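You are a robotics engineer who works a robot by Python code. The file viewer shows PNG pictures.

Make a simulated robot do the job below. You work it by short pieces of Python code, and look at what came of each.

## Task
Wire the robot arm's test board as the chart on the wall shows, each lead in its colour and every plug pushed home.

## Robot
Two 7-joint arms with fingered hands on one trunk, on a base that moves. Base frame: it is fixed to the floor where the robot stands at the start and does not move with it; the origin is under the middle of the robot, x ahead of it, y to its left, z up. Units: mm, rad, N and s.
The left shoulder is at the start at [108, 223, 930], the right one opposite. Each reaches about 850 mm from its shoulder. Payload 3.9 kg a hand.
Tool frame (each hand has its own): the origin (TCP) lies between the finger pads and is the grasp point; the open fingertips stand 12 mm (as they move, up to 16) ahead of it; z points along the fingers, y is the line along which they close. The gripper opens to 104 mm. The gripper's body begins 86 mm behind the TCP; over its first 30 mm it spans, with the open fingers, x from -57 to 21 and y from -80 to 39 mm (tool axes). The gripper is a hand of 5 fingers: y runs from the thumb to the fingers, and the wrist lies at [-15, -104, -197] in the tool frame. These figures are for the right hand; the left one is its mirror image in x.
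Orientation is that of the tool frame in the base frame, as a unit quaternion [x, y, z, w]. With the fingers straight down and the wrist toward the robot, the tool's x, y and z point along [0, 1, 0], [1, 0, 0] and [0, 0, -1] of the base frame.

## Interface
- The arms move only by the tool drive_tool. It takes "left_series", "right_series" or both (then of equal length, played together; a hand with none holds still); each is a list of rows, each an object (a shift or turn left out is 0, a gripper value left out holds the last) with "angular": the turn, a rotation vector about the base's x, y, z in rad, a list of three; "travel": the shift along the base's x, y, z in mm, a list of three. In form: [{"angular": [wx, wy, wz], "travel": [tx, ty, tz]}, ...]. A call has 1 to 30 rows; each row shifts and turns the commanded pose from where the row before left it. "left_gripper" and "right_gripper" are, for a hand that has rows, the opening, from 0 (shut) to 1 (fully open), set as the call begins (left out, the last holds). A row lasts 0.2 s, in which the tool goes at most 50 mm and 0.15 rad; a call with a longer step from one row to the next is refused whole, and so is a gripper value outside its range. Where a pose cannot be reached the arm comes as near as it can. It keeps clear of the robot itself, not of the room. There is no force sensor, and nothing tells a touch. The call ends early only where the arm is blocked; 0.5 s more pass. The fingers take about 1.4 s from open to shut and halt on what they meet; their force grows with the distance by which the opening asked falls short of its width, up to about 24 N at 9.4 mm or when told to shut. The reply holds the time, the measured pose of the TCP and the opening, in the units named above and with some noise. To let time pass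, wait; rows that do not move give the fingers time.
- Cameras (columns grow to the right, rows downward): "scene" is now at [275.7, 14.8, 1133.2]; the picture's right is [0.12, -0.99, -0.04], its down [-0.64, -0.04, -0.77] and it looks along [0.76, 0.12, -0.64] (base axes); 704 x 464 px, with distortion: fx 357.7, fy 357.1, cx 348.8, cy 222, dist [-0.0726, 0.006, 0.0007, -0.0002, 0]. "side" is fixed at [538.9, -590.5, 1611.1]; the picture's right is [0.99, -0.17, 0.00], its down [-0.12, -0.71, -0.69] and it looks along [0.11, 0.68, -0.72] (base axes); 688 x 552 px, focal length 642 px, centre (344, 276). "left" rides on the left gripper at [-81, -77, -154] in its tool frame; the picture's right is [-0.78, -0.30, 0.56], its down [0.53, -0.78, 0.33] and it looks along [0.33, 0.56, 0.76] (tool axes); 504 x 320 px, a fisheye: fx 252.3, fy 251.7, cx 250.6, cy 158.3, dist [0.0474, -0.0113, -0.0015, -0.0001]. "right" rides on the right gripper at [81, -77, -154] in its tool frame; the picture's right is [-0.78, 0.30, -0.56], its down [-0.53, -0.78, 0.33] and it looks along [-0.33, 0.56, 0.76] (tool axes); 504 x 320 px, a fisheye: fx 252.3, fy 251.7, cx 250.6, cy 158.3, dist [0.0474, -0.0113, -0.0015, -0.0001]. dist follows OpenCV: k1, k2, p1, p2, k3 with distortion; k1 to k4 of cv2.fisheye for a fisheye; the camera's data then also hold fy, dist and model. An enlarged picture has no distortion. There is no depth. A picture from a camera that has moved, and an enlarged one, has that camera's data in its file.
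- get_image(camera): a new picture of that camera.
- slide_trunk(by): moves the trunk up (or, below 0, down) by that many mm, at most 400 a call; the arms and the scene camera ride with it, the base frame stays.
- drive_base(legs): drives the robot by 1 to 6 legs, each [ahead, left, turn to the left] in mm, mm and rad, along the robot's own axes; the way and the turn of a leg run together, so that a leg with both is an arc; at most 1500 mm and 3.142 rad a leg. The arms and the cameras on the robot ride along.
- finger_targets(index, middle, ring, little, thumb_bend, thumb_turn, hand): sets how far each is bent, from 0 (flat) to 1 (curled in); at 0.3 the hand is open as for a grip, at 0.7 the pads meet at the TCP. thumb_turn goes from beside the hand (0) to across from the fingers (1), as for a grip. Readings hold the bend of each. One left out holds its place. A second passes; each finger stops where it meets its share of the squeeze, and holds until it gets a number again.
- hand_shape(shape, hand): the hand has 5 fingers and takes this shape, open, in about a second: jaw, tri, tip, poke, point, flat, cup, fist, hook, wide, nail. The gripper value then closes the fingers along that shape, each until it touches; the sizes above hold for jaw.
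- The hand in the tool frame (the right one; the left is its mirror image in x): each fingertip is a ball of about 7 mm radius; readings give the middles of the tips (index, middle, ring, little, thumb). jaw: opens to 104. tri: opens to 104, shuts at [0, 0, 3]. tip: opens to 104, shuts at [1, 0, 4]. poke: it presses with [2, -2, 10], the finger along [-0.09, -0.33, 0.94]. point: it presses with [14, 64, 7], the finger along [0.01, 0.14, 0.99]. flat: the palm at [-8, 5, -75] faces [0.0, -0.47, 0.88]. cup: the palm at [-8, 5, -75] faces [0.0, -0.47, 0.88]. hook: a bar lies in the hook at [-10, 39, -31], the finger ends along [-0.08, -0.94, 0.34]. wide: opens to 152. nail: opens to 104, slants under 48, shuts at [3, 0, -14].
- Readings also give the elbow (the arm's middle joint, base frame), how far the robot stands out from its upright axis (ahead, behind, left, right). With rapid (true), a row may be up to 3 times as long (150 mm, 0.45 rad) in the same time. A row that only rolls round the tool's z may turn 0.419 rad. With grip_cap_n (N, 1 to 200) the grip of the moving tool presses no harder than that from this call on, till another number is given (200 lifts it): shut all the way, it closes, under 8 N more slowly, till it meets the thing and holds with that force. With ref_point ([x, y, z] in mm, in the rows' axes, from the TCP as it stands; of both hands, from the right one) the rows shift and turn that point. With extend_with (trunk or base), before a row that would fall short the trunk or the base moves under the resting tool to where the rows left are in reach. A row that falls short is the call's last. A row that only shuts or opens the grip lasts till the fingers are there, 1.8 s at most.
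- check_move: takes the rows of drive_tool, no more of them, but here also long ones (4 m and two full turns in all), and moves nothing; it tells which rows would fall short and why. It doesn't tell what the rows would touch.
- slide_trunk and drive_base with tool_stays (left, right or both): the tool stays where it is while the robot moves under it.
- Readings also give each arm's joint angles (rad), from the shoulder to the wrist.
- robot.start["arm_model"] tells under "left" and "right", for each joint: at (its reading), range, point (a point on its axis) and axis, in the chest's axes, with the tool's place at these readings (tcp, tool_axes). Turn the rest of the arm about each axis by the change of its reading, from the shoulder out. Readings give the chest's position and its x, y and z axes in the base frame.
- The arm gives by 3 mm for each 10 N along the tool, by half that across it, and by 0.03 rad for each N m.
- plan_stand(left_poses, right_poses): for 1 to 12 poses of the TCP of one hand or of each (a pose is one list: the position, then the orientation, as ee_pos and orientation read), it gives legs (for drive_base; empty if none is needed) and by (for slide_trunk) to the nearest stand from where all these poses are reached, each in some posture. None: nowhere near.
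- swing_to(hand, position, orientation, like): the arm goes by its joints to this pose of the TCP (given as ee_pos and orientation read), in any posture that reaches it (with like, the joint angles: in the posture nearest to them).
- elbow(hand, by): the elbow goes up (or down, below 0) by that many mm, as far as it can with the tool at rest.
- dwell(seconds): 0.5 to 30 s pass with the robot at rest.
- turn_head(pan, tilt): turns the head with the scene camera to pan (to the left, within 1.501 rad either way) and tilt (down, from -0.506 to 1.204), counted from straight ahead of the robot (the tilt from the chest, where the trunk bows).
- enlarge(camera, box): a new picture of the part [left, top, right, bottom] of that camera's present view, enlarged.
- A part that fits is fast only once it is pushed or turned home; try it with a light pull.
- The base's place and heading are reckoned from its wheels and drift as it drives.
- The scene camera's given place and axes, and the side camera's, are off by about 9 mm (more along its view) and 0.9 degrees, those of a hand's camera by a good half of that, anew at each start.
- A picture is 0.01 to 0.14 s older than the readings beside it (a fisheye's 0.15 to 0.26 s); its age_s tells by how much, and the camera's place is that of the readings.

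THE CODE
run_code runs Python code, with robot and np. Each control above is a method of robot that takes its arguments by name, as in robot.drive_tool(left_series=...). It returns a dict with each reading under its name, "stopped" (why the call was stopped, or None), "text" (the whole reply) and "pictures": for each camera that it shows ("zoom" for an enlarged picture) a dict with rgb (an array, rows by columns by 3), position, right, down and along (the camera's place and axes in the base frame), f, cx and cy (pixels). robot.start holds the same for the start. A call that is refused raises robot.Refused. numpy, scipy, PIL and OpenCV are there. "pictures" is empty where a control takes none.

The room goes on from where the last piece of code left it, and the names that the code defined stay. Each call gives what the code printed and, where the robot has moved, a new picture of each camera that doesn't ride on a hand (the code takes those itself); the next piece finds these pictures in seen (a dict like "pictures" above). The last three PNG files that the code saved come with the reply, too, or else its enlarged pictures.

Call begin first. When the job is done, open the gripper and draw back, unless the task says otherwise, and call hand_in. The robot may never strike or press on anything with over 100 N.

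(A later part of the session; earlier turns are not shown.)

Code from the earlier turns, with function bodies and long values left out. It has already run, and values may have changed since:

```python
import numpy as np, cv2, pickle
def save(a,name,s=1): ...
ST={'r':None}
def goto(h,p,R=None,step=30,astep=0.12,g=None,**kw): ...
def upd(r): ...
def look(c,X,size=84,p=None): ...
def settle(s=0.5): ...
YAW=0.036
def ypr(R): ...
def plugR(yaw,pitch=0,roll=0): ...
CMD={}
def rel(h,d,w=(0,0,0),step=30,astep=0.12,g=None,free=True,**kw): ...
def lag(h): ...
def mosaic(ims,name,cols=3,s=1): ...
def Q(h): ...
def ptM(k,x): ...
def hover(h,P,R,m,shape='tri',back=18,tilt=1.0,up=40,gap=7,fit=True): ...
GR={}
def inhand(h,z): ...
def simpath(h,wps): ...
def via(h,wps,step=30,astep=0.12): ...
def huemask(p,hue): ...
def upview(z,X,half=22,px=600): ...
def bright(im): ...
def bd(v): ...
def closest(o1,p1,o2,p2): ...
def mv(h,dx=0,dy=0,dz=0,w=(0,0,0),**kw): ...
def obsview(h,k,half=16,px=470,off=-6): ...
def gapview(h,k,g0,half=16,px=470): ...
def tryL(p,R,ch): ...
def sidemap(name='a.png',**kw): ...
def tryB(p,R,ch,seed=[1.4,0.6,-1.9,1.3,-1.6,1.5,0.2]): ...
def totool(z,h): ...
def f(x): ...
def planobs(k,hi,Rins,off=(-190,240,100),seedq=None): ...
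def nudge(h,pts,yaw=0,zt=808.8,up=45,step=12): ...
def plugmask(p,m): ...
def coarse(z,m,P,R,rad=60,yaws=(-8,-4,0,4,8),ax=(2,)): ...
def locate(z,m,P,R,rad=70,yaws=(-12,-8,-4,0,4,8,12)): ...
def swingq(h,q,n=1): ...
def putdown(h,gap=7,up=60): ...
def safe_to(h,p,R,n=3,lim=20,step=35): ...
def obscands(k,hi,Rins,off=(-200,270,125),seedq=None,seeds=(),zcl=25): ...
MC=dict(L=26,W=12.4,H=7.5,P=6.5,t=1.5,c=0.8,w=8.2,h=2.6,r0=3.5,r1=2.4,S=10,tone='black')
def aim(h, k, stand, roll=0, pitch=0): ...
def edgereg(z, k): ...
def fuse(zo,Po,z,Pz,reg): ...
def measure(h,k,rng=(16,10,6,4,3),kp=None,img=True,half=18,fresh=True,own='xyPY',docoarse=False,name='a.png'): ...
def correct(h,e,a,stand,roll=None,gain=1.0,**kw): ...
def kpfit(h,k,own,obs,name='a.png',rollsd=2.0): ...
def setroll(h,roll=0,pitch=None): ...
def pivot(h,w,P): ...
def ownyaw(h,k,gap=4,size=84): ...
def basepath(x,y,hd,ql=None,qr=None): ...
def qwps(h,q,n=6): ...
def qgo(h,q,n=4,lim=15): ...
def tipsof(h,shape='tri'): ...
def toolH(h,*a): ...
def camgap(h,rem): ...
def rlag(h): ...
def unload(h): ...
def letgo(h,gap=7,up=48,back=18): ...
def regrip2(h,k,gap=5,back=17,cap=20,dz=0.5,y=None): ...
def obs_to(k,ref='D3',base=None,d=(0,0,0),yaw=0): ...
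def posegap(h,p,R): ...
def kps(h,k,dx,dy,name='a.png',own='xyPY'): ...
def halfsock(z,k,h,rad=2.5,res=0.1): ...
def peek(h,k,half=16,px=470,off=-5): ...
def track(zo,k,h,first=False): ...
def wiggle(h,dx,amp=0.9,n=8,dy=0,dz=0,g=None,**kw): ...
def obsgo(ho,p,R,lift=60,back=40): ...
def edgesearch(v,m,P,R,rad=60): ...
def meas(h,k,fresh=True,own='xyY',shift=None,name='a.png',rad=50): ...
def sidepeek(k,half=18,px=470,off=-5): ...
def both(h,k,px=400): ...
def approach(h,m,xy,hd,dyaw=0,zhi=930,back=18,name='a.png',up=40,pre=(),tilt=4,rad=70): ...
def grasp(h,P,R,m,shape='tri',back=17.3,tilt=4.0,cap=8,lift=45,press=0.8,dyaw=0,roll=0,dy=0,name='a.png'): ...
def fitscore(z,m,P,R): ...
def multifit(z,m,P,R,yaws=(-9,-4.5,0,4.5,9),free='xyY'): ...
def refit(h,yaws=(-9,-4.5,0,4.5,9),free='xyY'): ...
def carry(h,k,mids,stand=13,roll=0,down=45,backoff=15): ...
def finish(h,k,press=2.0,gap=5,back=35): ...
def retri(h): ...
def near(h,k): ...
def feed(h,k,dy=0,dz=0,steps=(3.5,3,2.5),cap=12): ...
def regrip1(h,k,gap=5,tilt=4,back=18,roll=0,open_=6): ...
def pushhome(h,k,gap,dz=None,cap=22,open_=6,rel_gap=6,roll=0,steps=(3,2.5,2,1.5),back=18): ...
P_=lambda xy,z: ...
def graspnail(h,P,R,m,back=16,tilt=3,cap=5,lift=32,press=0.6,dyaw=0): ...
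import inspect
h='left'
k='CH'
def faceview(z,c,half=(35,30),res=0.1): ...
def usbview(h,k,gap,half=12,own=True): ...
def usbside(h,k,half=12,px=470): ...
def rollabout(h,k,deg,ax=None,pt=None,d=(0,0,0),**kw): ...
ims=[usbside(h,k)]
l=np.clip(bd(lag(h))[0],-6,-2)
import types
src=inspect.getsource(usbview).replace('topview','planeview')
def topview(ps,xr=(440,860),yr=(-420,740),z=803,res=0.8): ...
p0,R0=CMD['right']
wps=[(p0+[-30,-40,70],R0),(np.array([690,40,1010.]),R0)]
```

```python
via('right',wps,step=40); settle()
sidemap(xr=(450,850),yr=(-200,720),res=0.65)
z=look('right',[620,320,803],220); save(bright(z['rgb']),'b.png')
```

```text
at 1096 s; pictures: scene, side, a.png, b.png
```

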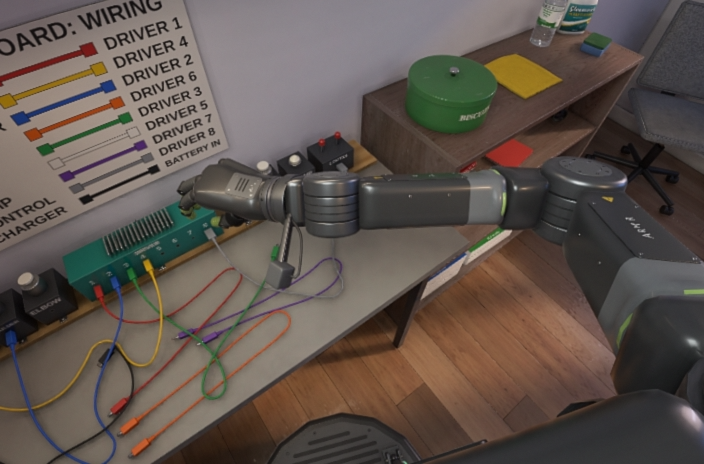

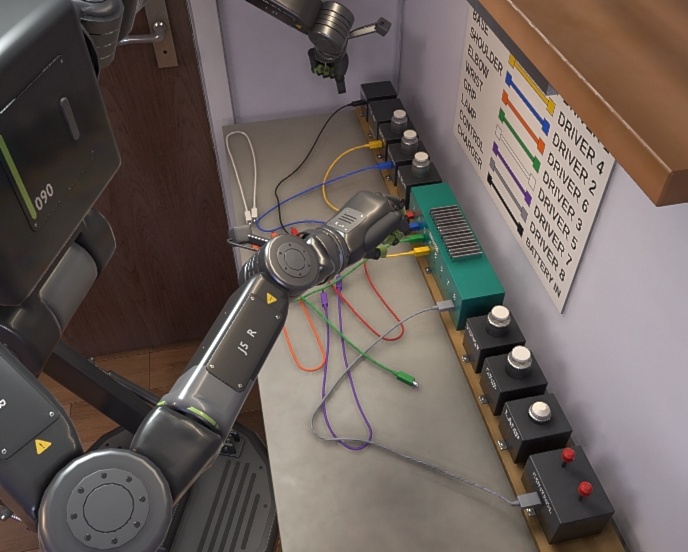

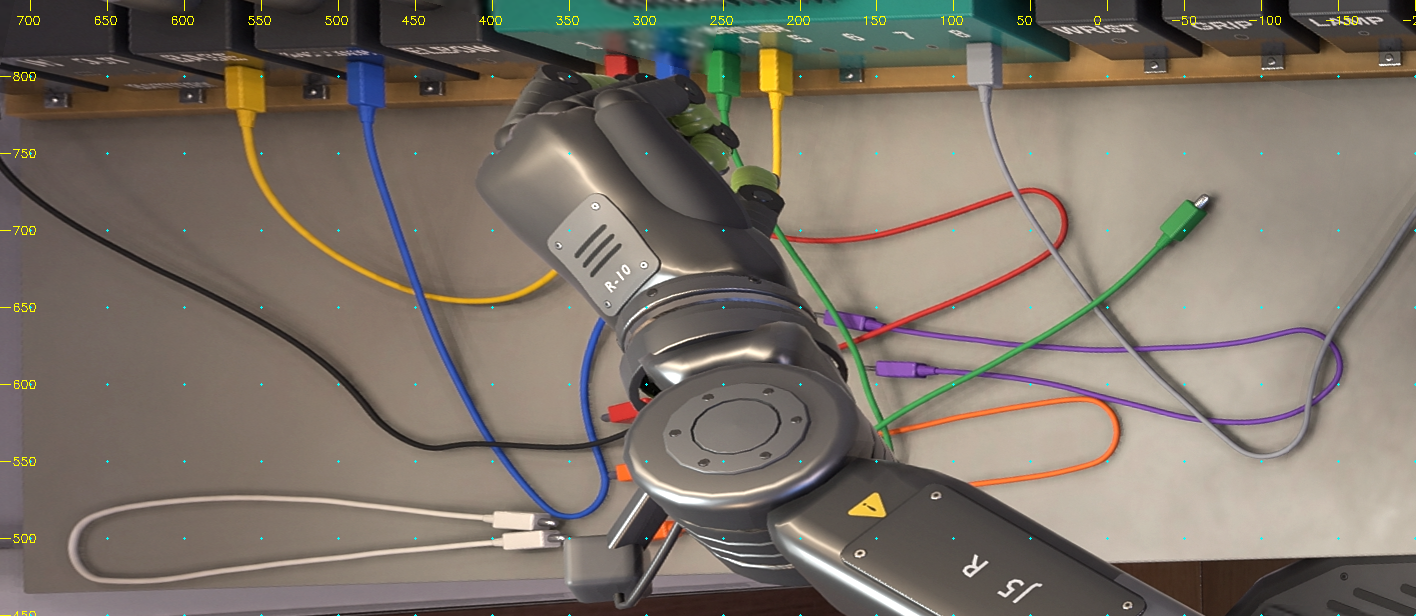

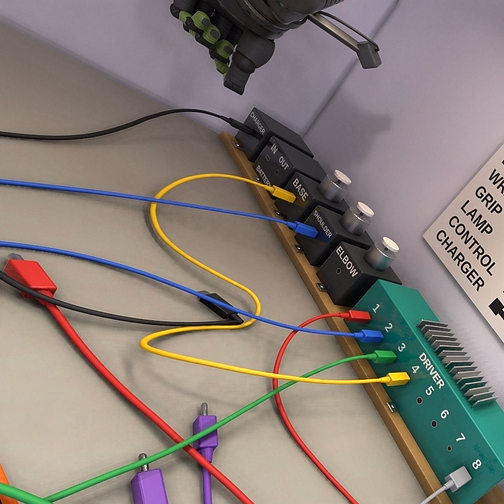

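```python
zs1=look('scene',[630,300,803],150); z=look('right',[670,305,803],84); zs2=look('scene',[670,305,803],78)
mosaic([cv2.resize(bright(x['rgb']),(700,700),interpolation=cv2.INTER_CUBIC) for x in (zs1,zs2,z)],'a.png',cols=2)
save(bright(topview([zs2,zs1],xr=(480,760),yr=(180,420),res=0.28)),'b.png')
```

```text
at 1096 s; pictures: a.png, b.png
```

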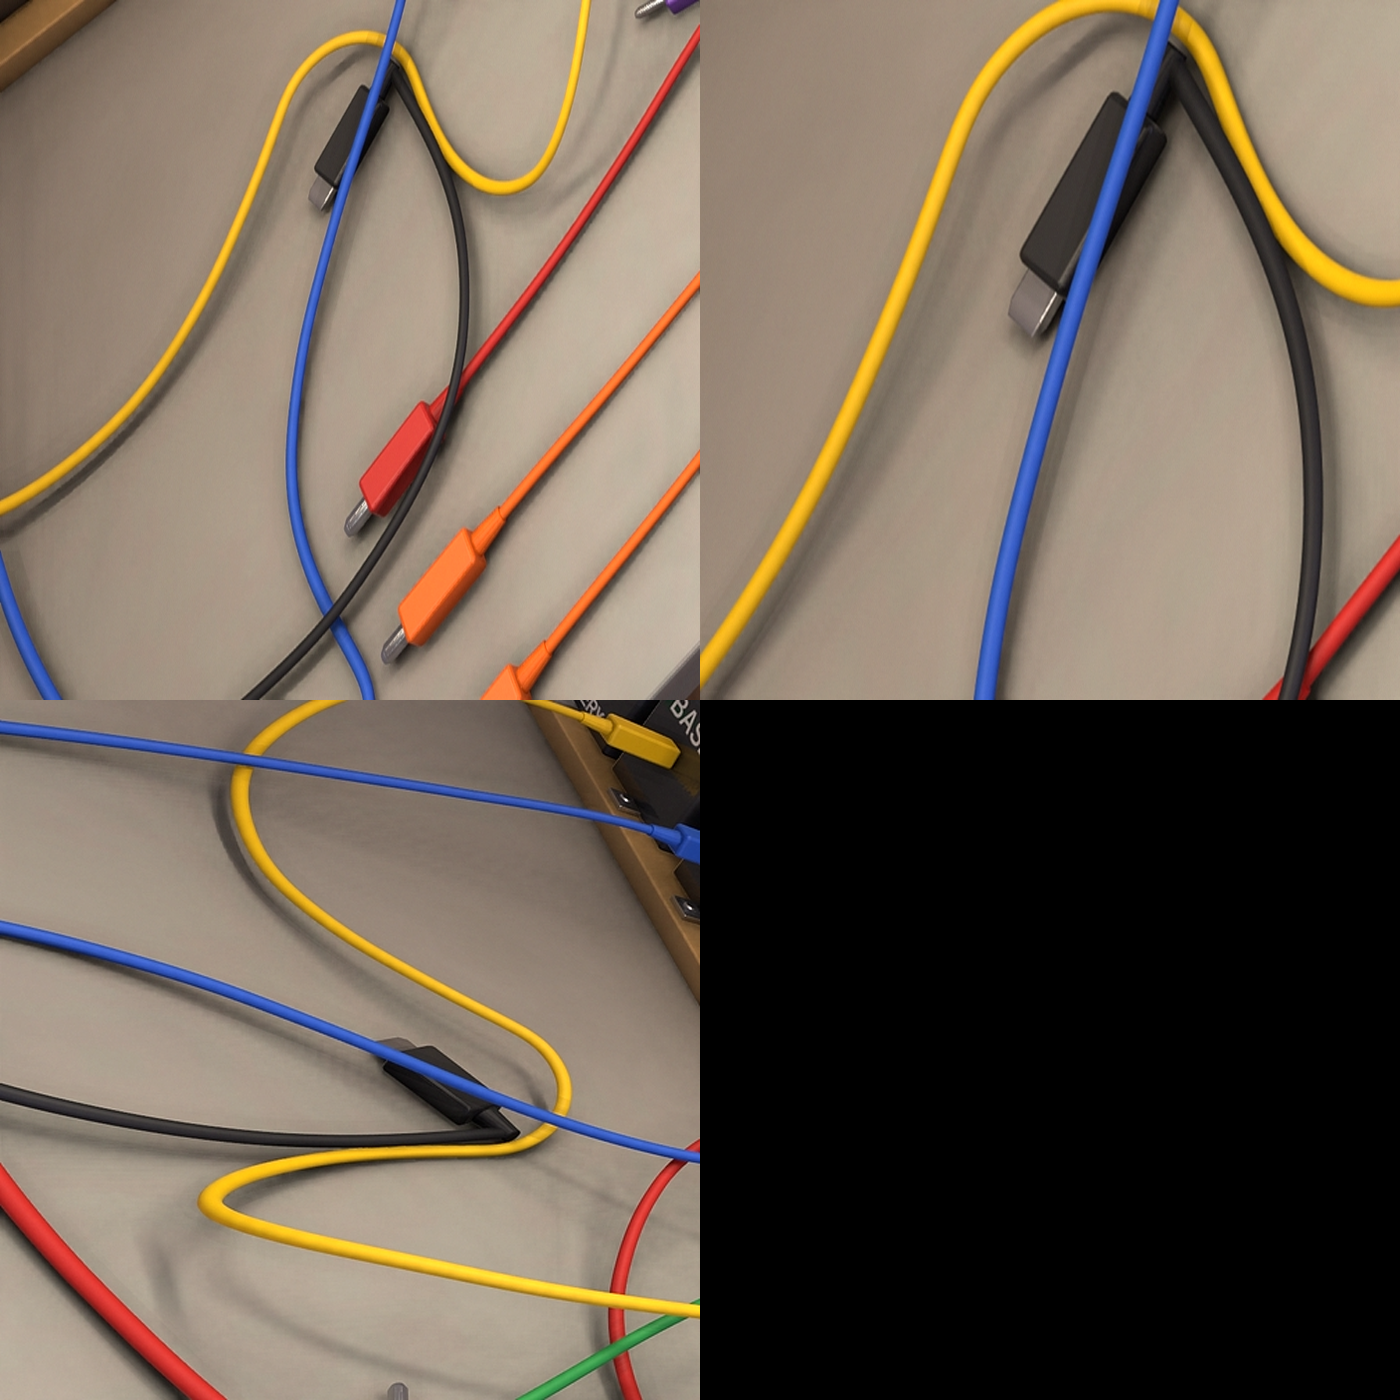

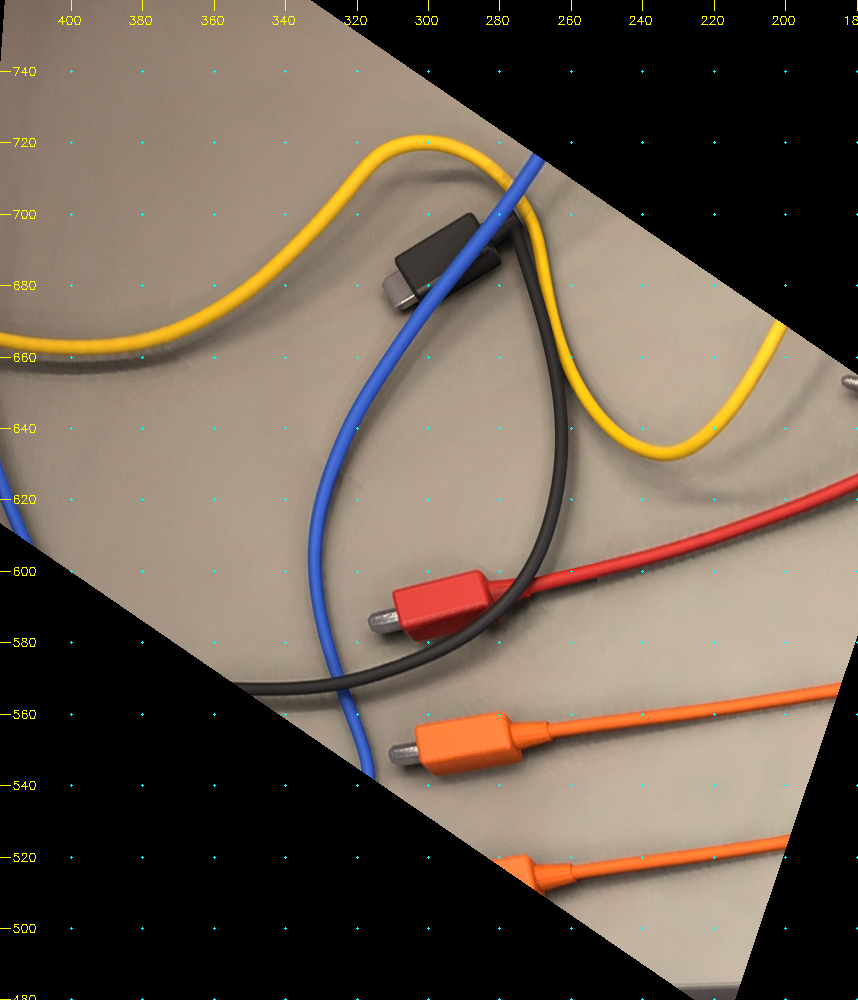

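```python
h='left'; m=MC
print(MC, z['position'], zs2['position'])
print(Q('left'),CMD['left'][0])
p0,R0=CMD['right']; wr=[(np.array([660,-70,1010.]),R0)]
if simpath('right',wr): via('right',wr,step=40)
Rg=toolH(h,np.radians(116),np.radians(3)); p0,R0=CMD[h]
wps=[(np.array([670,560,960.]),toolH(h,np.radians(40),np.radians(3))),(np.array([680,295,950.]),Rg),(np.array([680,295,880.]),Rg)]
print(simpath(h,wps))
```

```text
{'L': 26, 'W': 12.4, 'H': 7.5, 'P': 6.5, 't': 1.5, 'c': 0.8, 'w': 8.2, 'h': 2.6, 'r0': 3.5, 'r1': 2.4, 'S': 10, 'tone': 'black'} [ 507.79    4.64 1071.02] [ 294.2   47.8 1427.5]
[ 1.13  1.61 -1.64  1.54 -2.26  1.28 -0.97] [729.39 666.29 887.61]
[(401, (213, 'boxes'), np.float64(0.0))] [ 1.2   0.83 -1.55  2.    0.32 -0.23  0.81] ['every row is in reach']
[(462, (69, 'back'), np.float64(0.0)), (272, (58, 'back'), np.float64(0.0)), (274, (59, 'back'), np.float64(0.0))] [ 1.39  1.07 -1.81  1.47 -1.03  1.48  1.1 ] ['every row is in reach']
True
at 1097 s; pictures: scene, side
```

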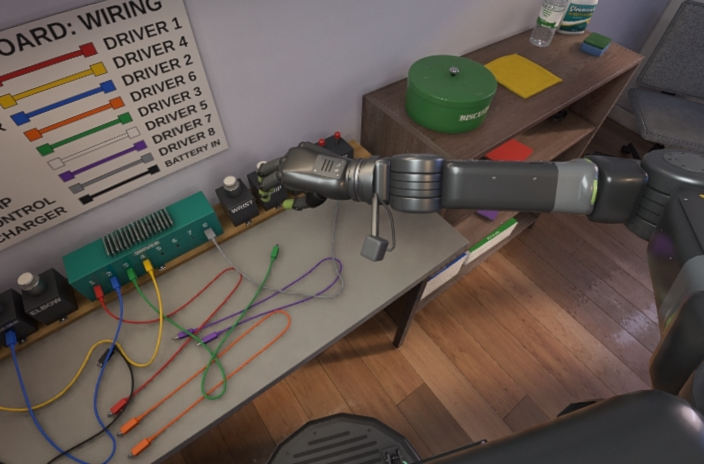

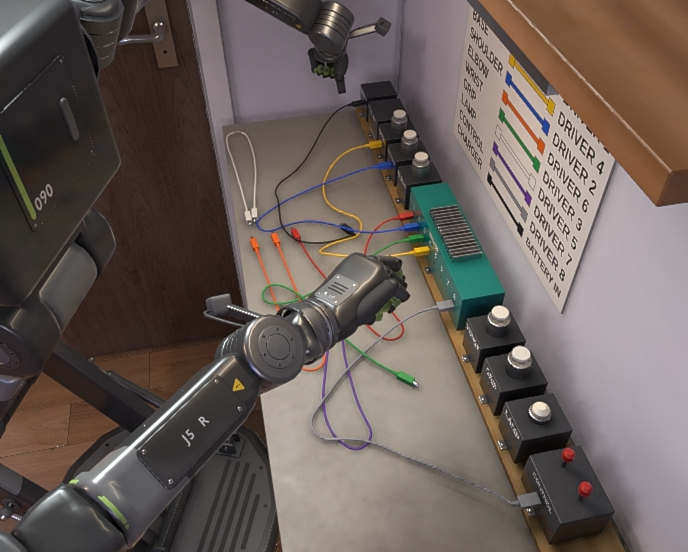

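```python
via(h,wps,step=35,astep=0.14); settle()
z=look(h,[680,295,803],84); zz=look(h,[660,295,803],190); print(z['position'])
zsd=look('side',[675,300,803],115)
mosaic([cv2.resize(bright(x['rgb']),(700,700),interpolation=cv2.INTER_CUBIC) for x in (z,zz)],'a.png',cols=2)
mosaic([bright(topview([v_],xr=(620,740),yr=(240,360),res=0.25)) for v_ in (zz,zs2,zsd)],'b.png',cols=3)
```

```text
[ 724.39  402.09 1047.14]
at 1103 s; pictures: scene, side, a.png, b.png
```

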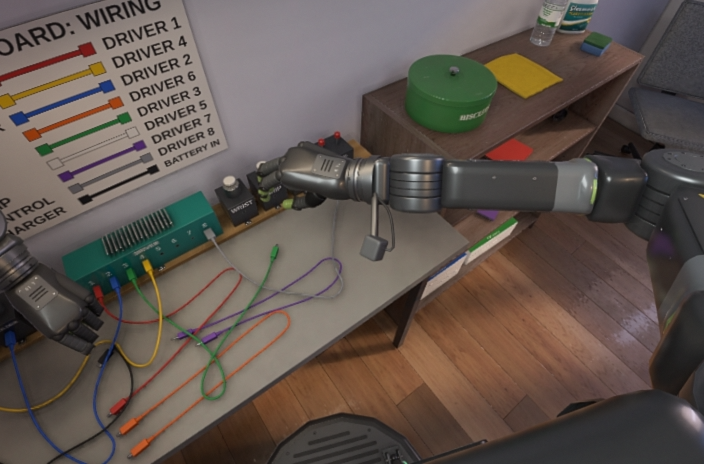

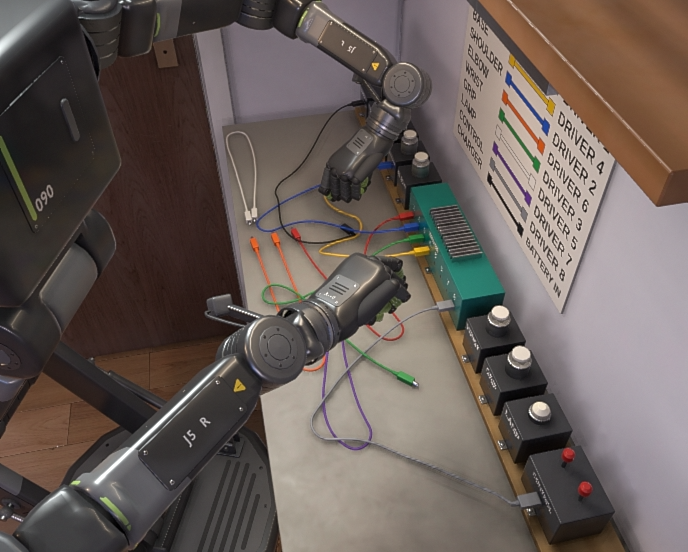

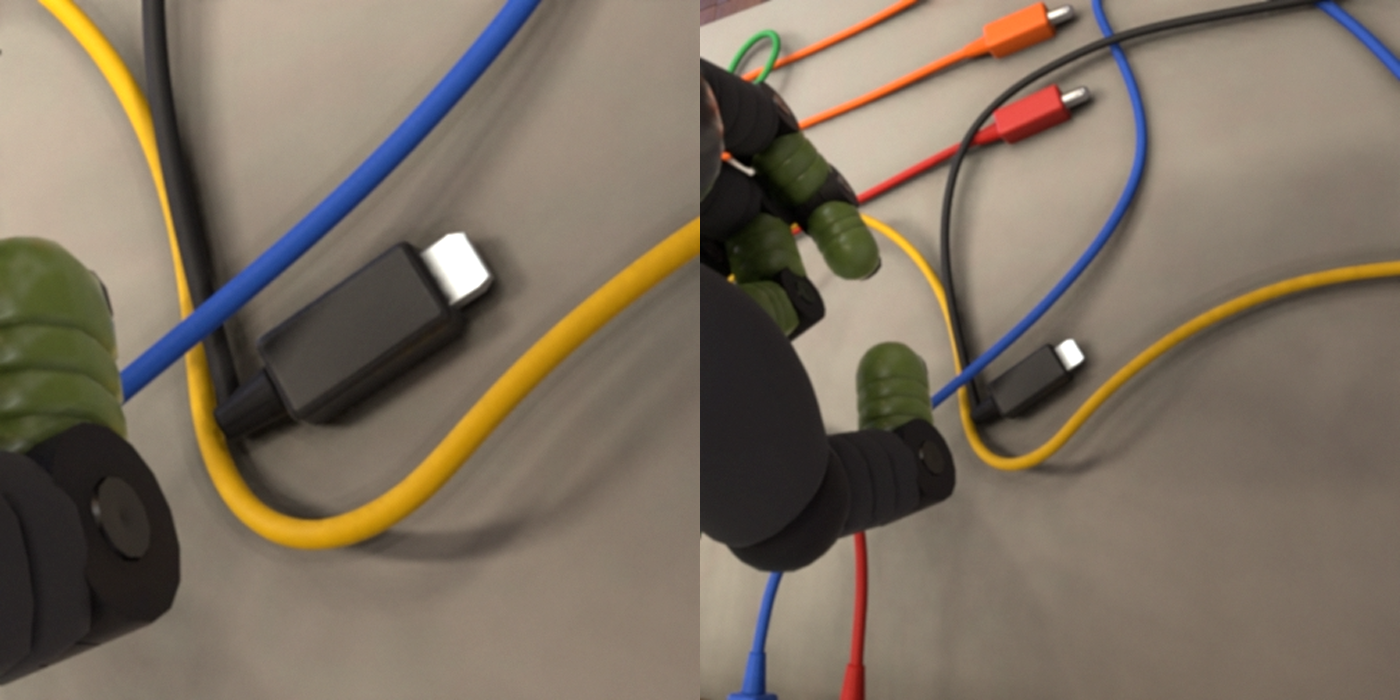

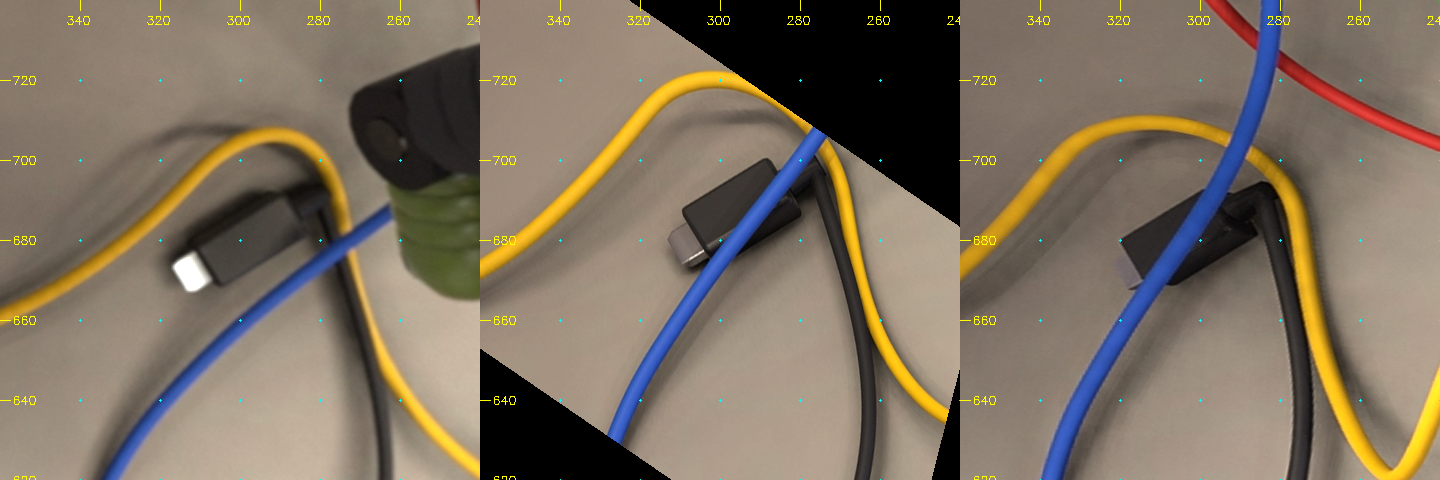

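```python
rel(h,[0,0,50]); upd(robot.hand_shape(shape='tip',hand=h)); rel(h,[0,0,0],g=15/104,grip_cap_n=8)
Rg=toolH(h,np.radians(0),0.0); TIP=tipsof(h,'tip')
wps=[(np.array([630,280,930.]),toolH(h,np.radians(58),0.0)),(np.array([613,268,900.])-Rg@TIP,Rg),(np.array([613,268,850.])-Rg@TIP,Rg)]
assert simpath(h,wps); via(h,wps,step=35,astep=0.14); settle()
zz=look(h,[620,268,805],130); zsd=look('side',[620,268,803],115); zsc=look('scene',[620,268,803],100)
mosaic([bright(topview([v_],xr=(560,700),yr=(210,330),res=0.25,z=807)) for v_ in (zz,zsc,zsd)],'b.png',cols=3); print(zz['position'],zsc['position'],ST['r']['left_fingertips'])
```

```text
[(211, (67, 'back'), np.float64(0.0)), (158, (131, 'back'), np.float64(0.0)), (154, (106, 'table'), np.float64(0.0))] [ 1.27  0.87 -1.84  2.06 -1.96  1.88  0.07] ['every row is in reach']
[ 699.02  182.13 1013.94] [ 294.1   45.2 1429.4] [[0.4, 14.3, 3.9], [7.8, -3.3, -47.0], [24.7, -7.0, -54.6], [35.6, -8.1, -61.5], [0.2, -16.0, 2.3]]
at 1111 s; pictures: scene, side, b.png
```

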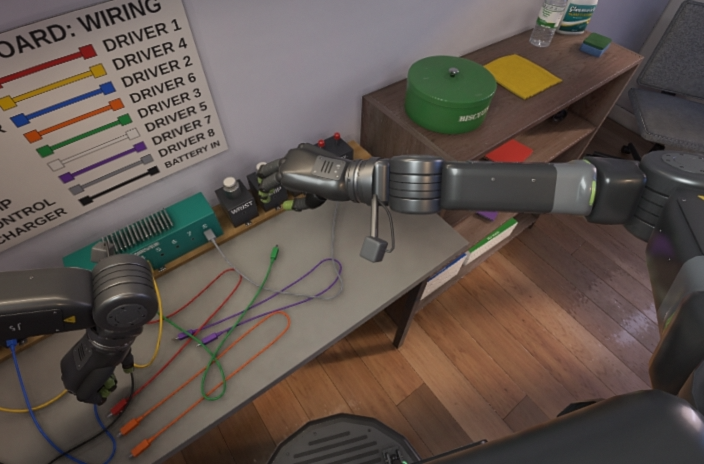

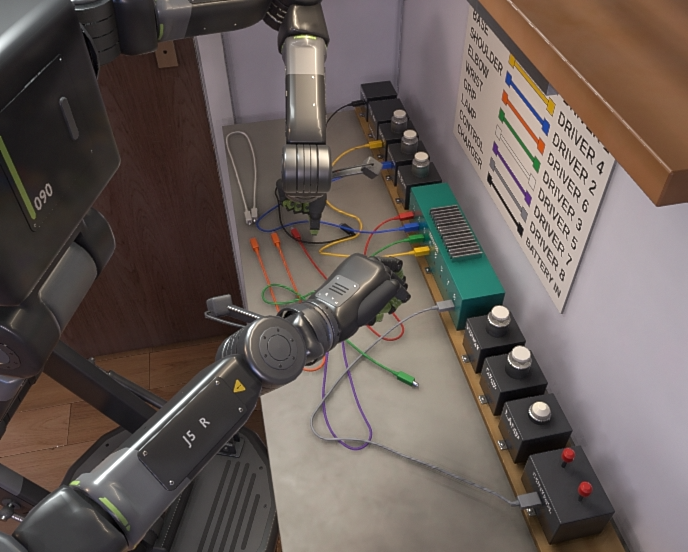

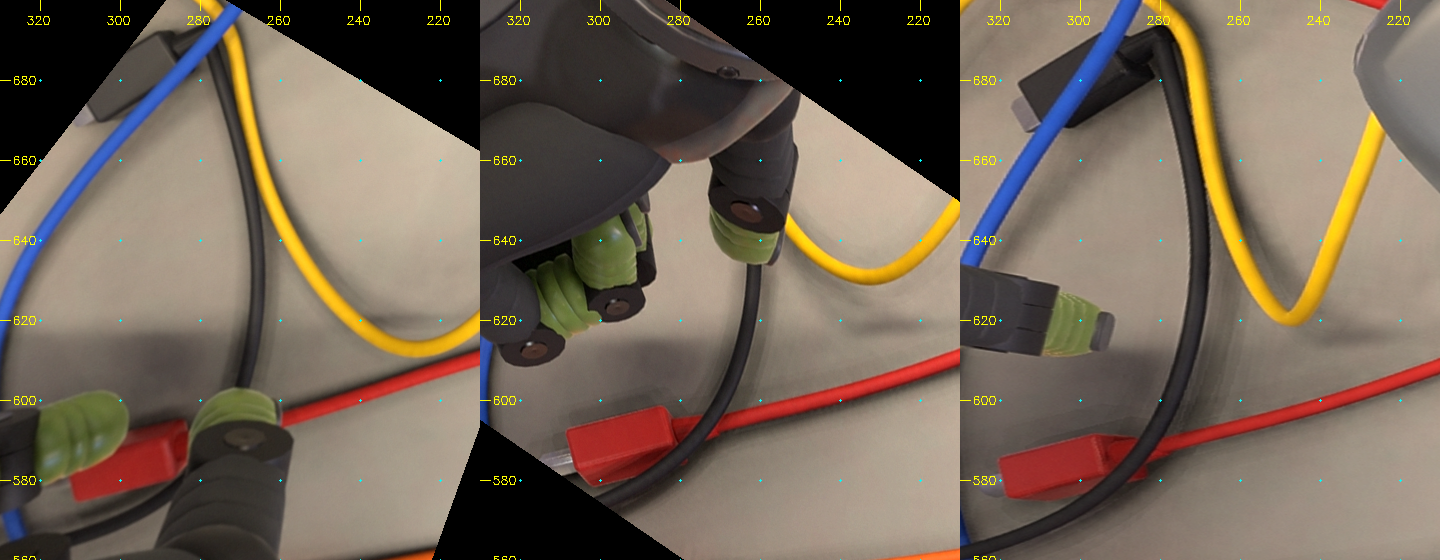

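```python
Rg=toolH(h,np.radians(-6),0.0)
goto(h,np.array([611.5,267,825.])-Rg@TIP,Rg,step=15); goto(h,np.array([611.5,267,808.])-Rg@TIP,Rg,step=6,free=False); settle(); print(lag(h))
rel(h,[0,0,0],g=0.0,grip_cap_n=8); settle(); print(ST['r']['left_width'])
def sv(P,half=60,px=600):
    b=max(115,half*1.6); return bright(upview(look('side',np.array(P,float),b),np.array(P,float),half,px)['rgb'])
ims=[sv([630,275,810])]
rel(h,[-8,0,12],step=6,free=False); settle(); ims.append(sv([630,275,810]))
z=look(h,[630,275,806],130); ims.append(cv2.resize(bright(z['rgb']),(600,600)))
mosaic(ims,'a.png',cols=3)
```

```text
[-1.06 -0.15  0.8 ]
0.0
at 1116 s; pictures: scene, side, a.png
```

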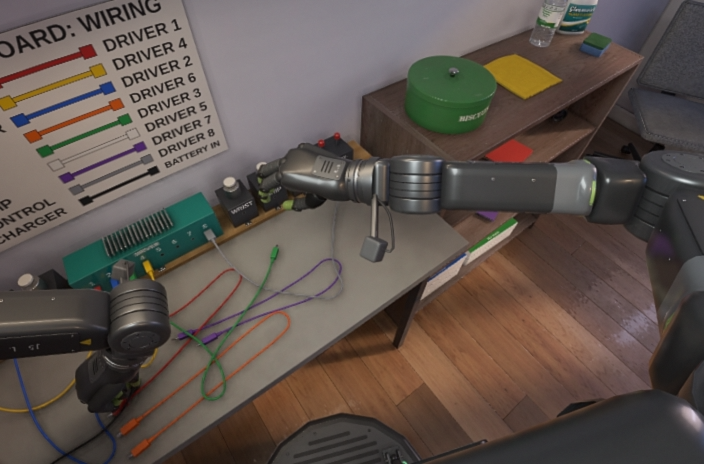

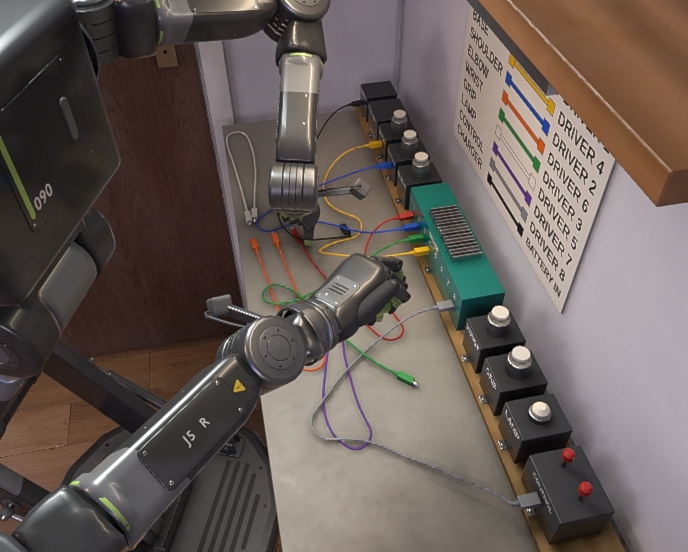

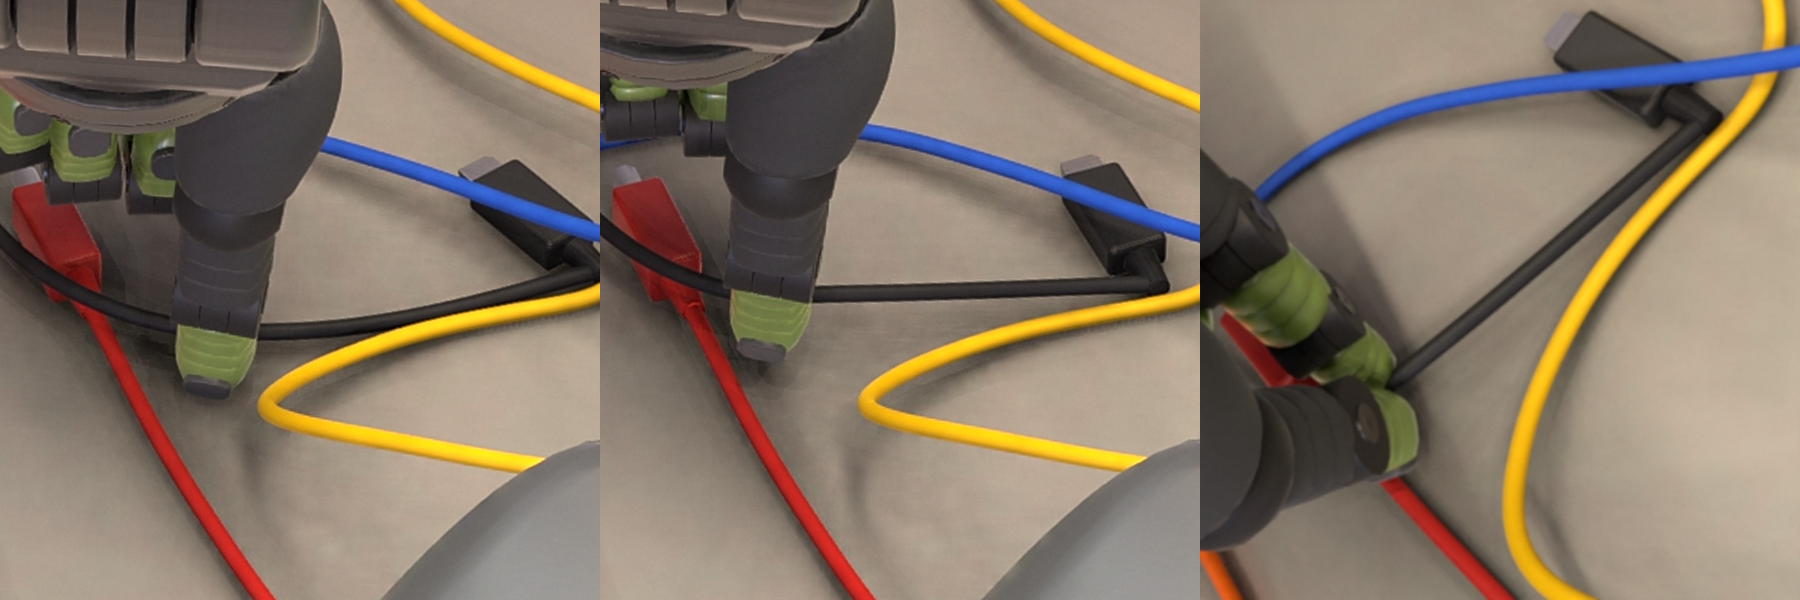

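```python
ims=[]
for d in ([-25,-3,3],[-25,-3,3],[-20,0,4]):
    rel(h,d,step=7,free=False); settle(); ims.append(sv([625,280,810],70))
z=look(h,[610,275,806],130); ims.append(cv2.resize(bright(z['rgb']),(600,600)))
mosaic(ims,'a.png',cols=2)
```

```text
at 1122 s; pictures: scene, side, a.png
```

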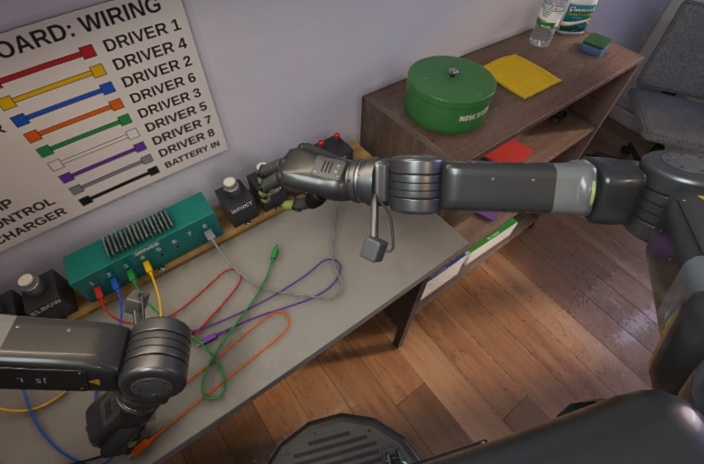

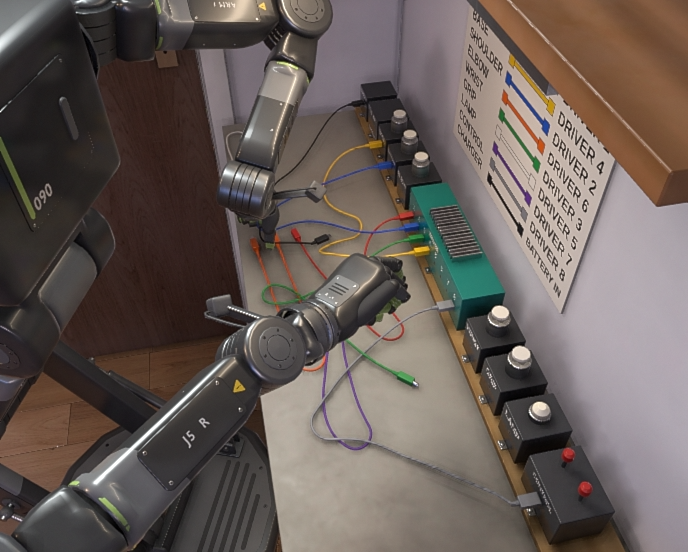

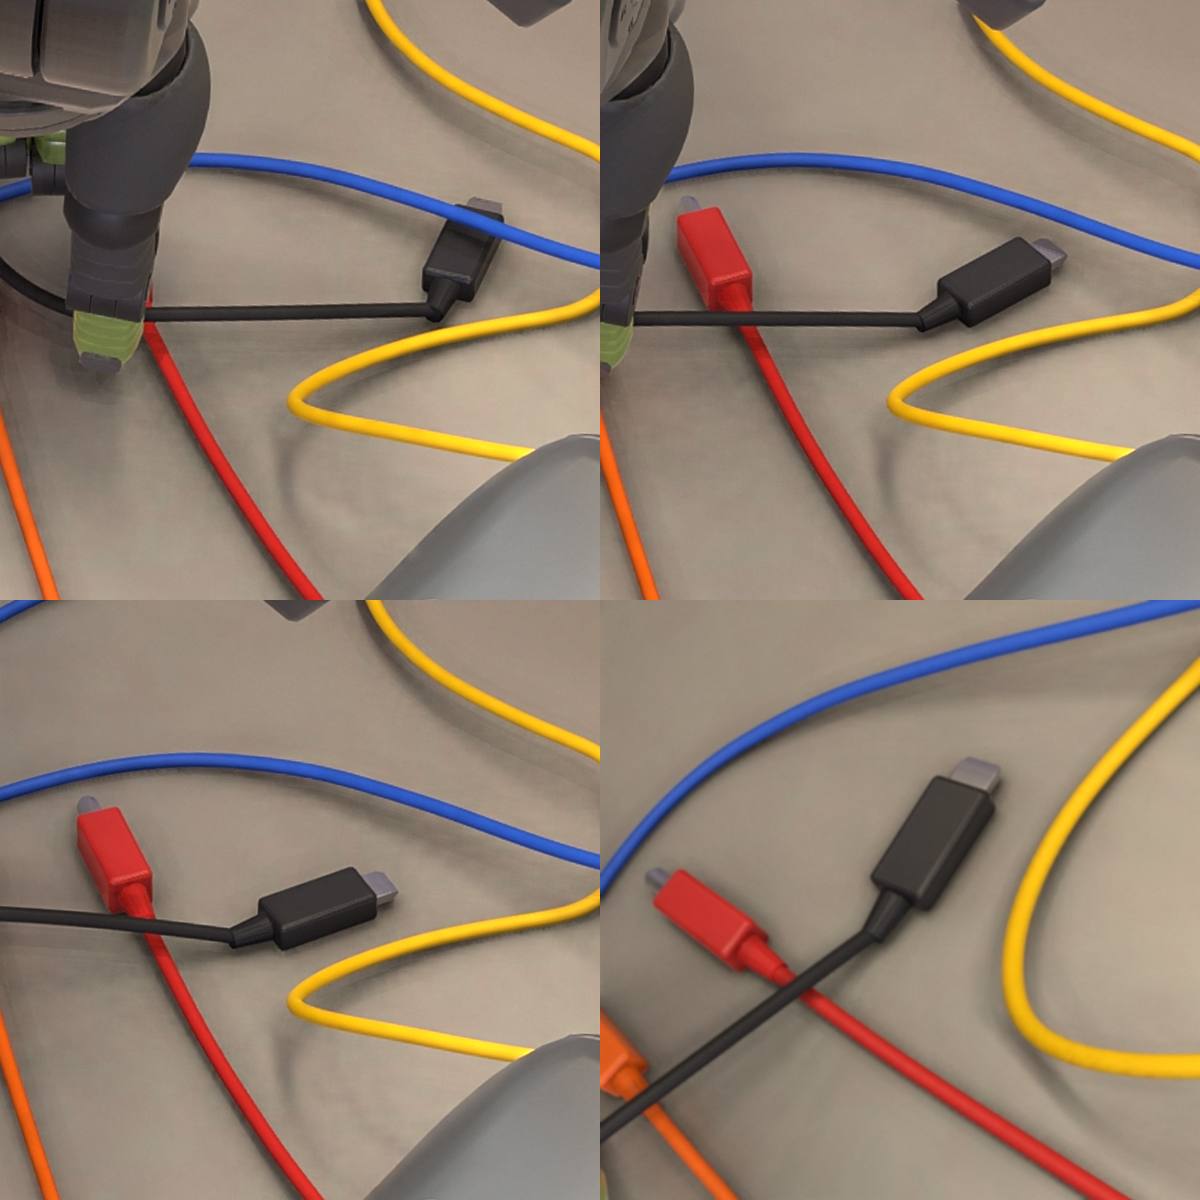

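```python
rel(h,[-8,10,-4],step=5,free=False); rel(h,[0,0,-5],step=5,free=False); settle(); ims=[sv([600,280,810],80)]
rel(h,[0,0,0],g=12/104); settle(); rel(h,[0,0,70],step=12); settle(); ims.append(sv([600,280,810],80))
mosaic(ims,'a.png',cols=2)
zz=look(h,[600,280,805],150); save(bright(topview([zz],xr=(500,720),yr=(200,380),res=0.28)),'b.png')
```

```text
at 1128 s; pictures: scene, side, a.png, b.png
```

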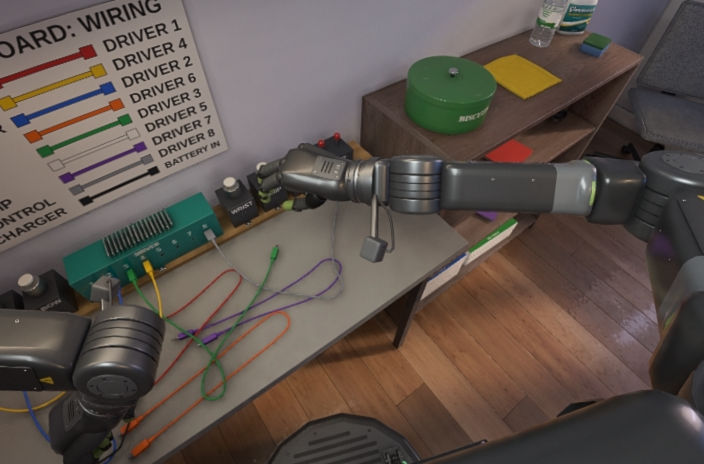

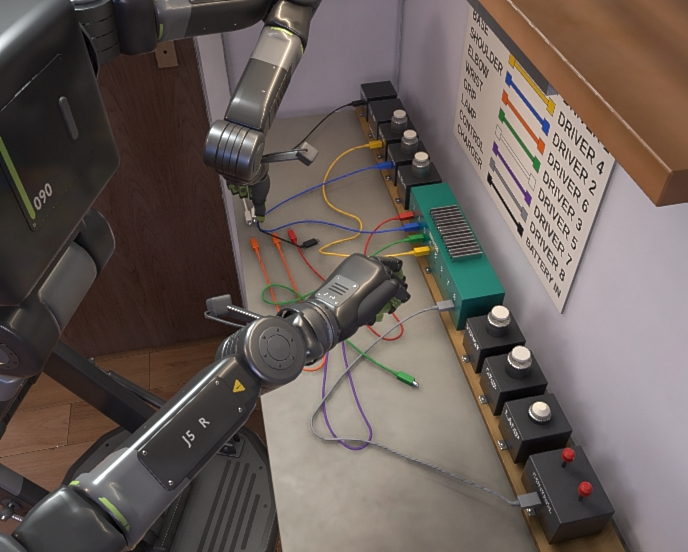

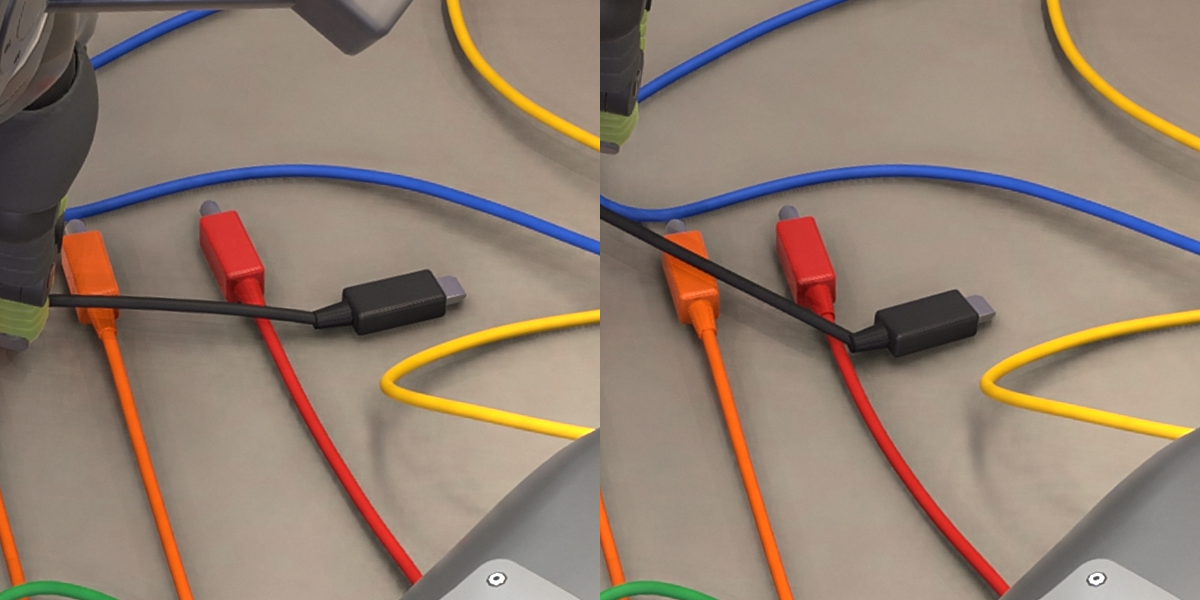

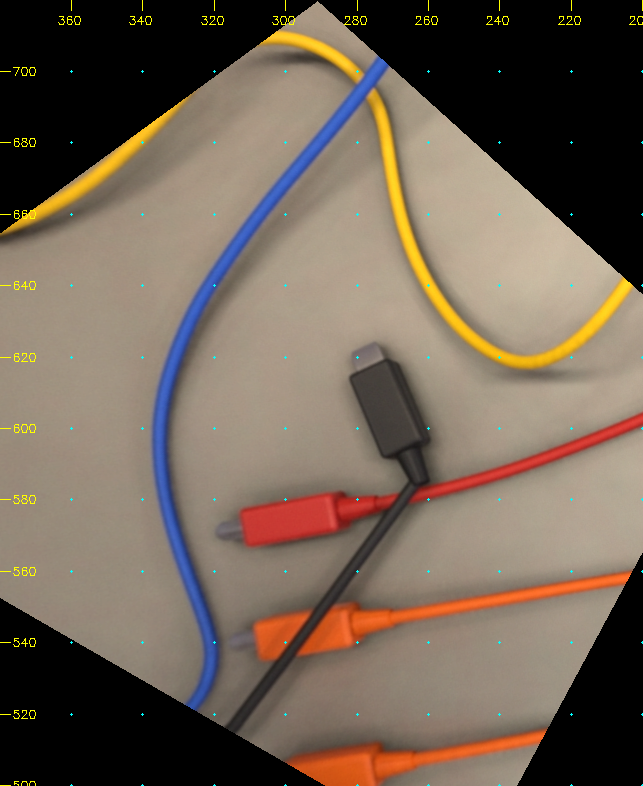

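```python
z=look(h,[520,300,850],200); zsd=look('side',[530,320,850],130); zr=look('right',[530,320,850],120)
mosaic([cv2.resize(bright(x['rgb']),(620,620),interpolation=cv2.INTER_CUBIC) for x in (z,zsd,zr)],'a.png',cols=3)
```

```text
at 1128 s; pictures: a.png
```

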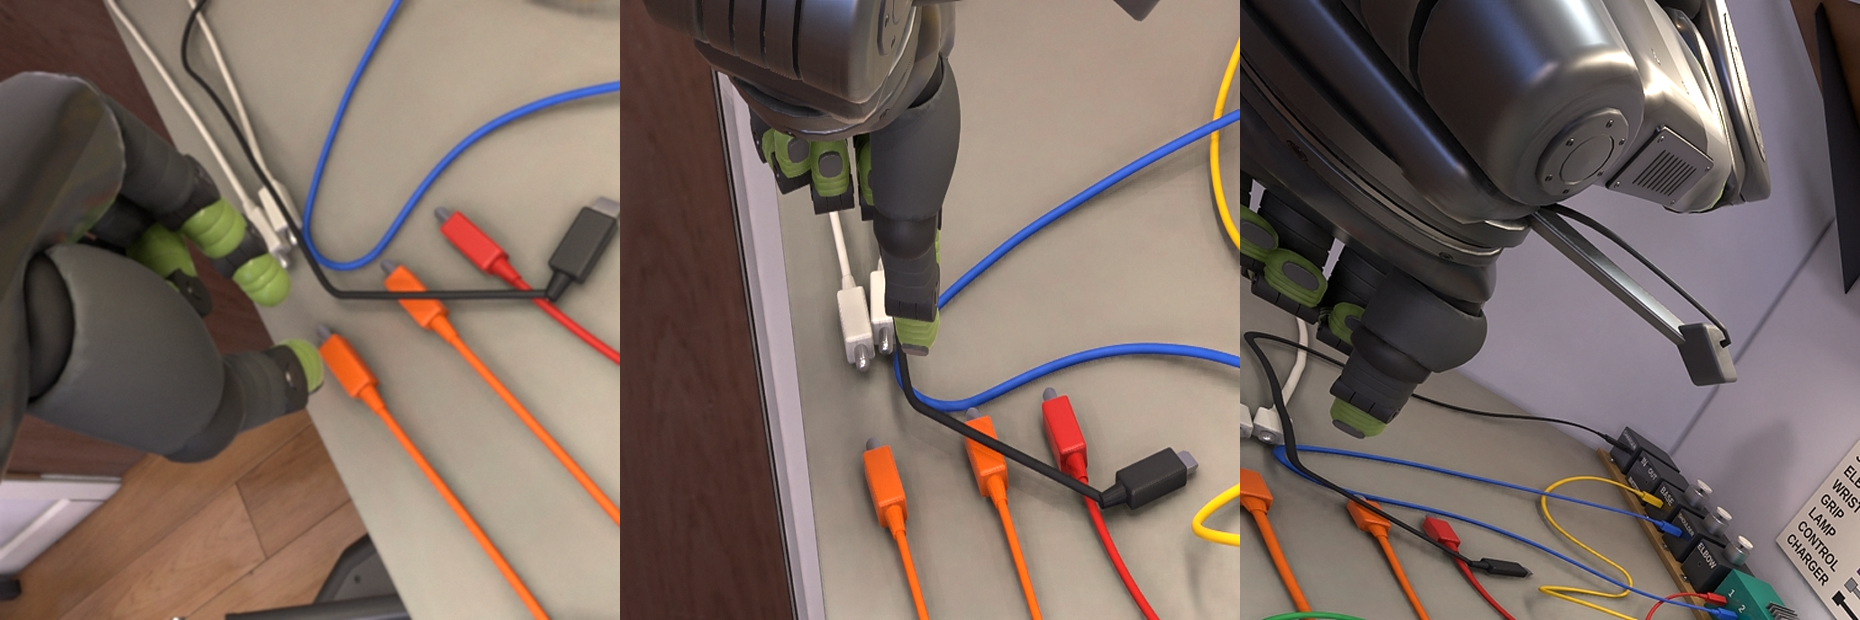

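```python
rel(h,[20,0,25]); upd(robot.hand_shape(shape='nail',hand=h)); rel(h,[0,0,0],g=(MC['W']+7)/104,grip_cap_n=5)
print(tipsof(h,'nail'),tipsof(h))
P1,R1=approach(h,MC,(616.5,275),22,zhi=905,tilt=3,back=12,up=45)
print(P1,ypr(R1))
```

```text
[ -2.5  -0.3 -14. ] [-0.1 -0.5  3.6]
[(157, (113, 'shelf'), np.float64(0.0)), (151, (109, 'table'), np.float64(0.0))] [ 1.46  0.82 -2.06  2.01 -1.68  1.7   0.43] ['every row is in reach']
fit n 112 inl 0.89 pos [617.03 275.81 802.75] ypr [22.26 -0.    0.  ] {}
[ 1.48  0.82 -2.07  2.02 -1.67  1.7   0.44] (np.float64(36.982545139547256), 'table')
[617.03 275.81 802.75] [22.26 -0.    0.  ]
at 1134 s; pictures: scene, side, a.png
```

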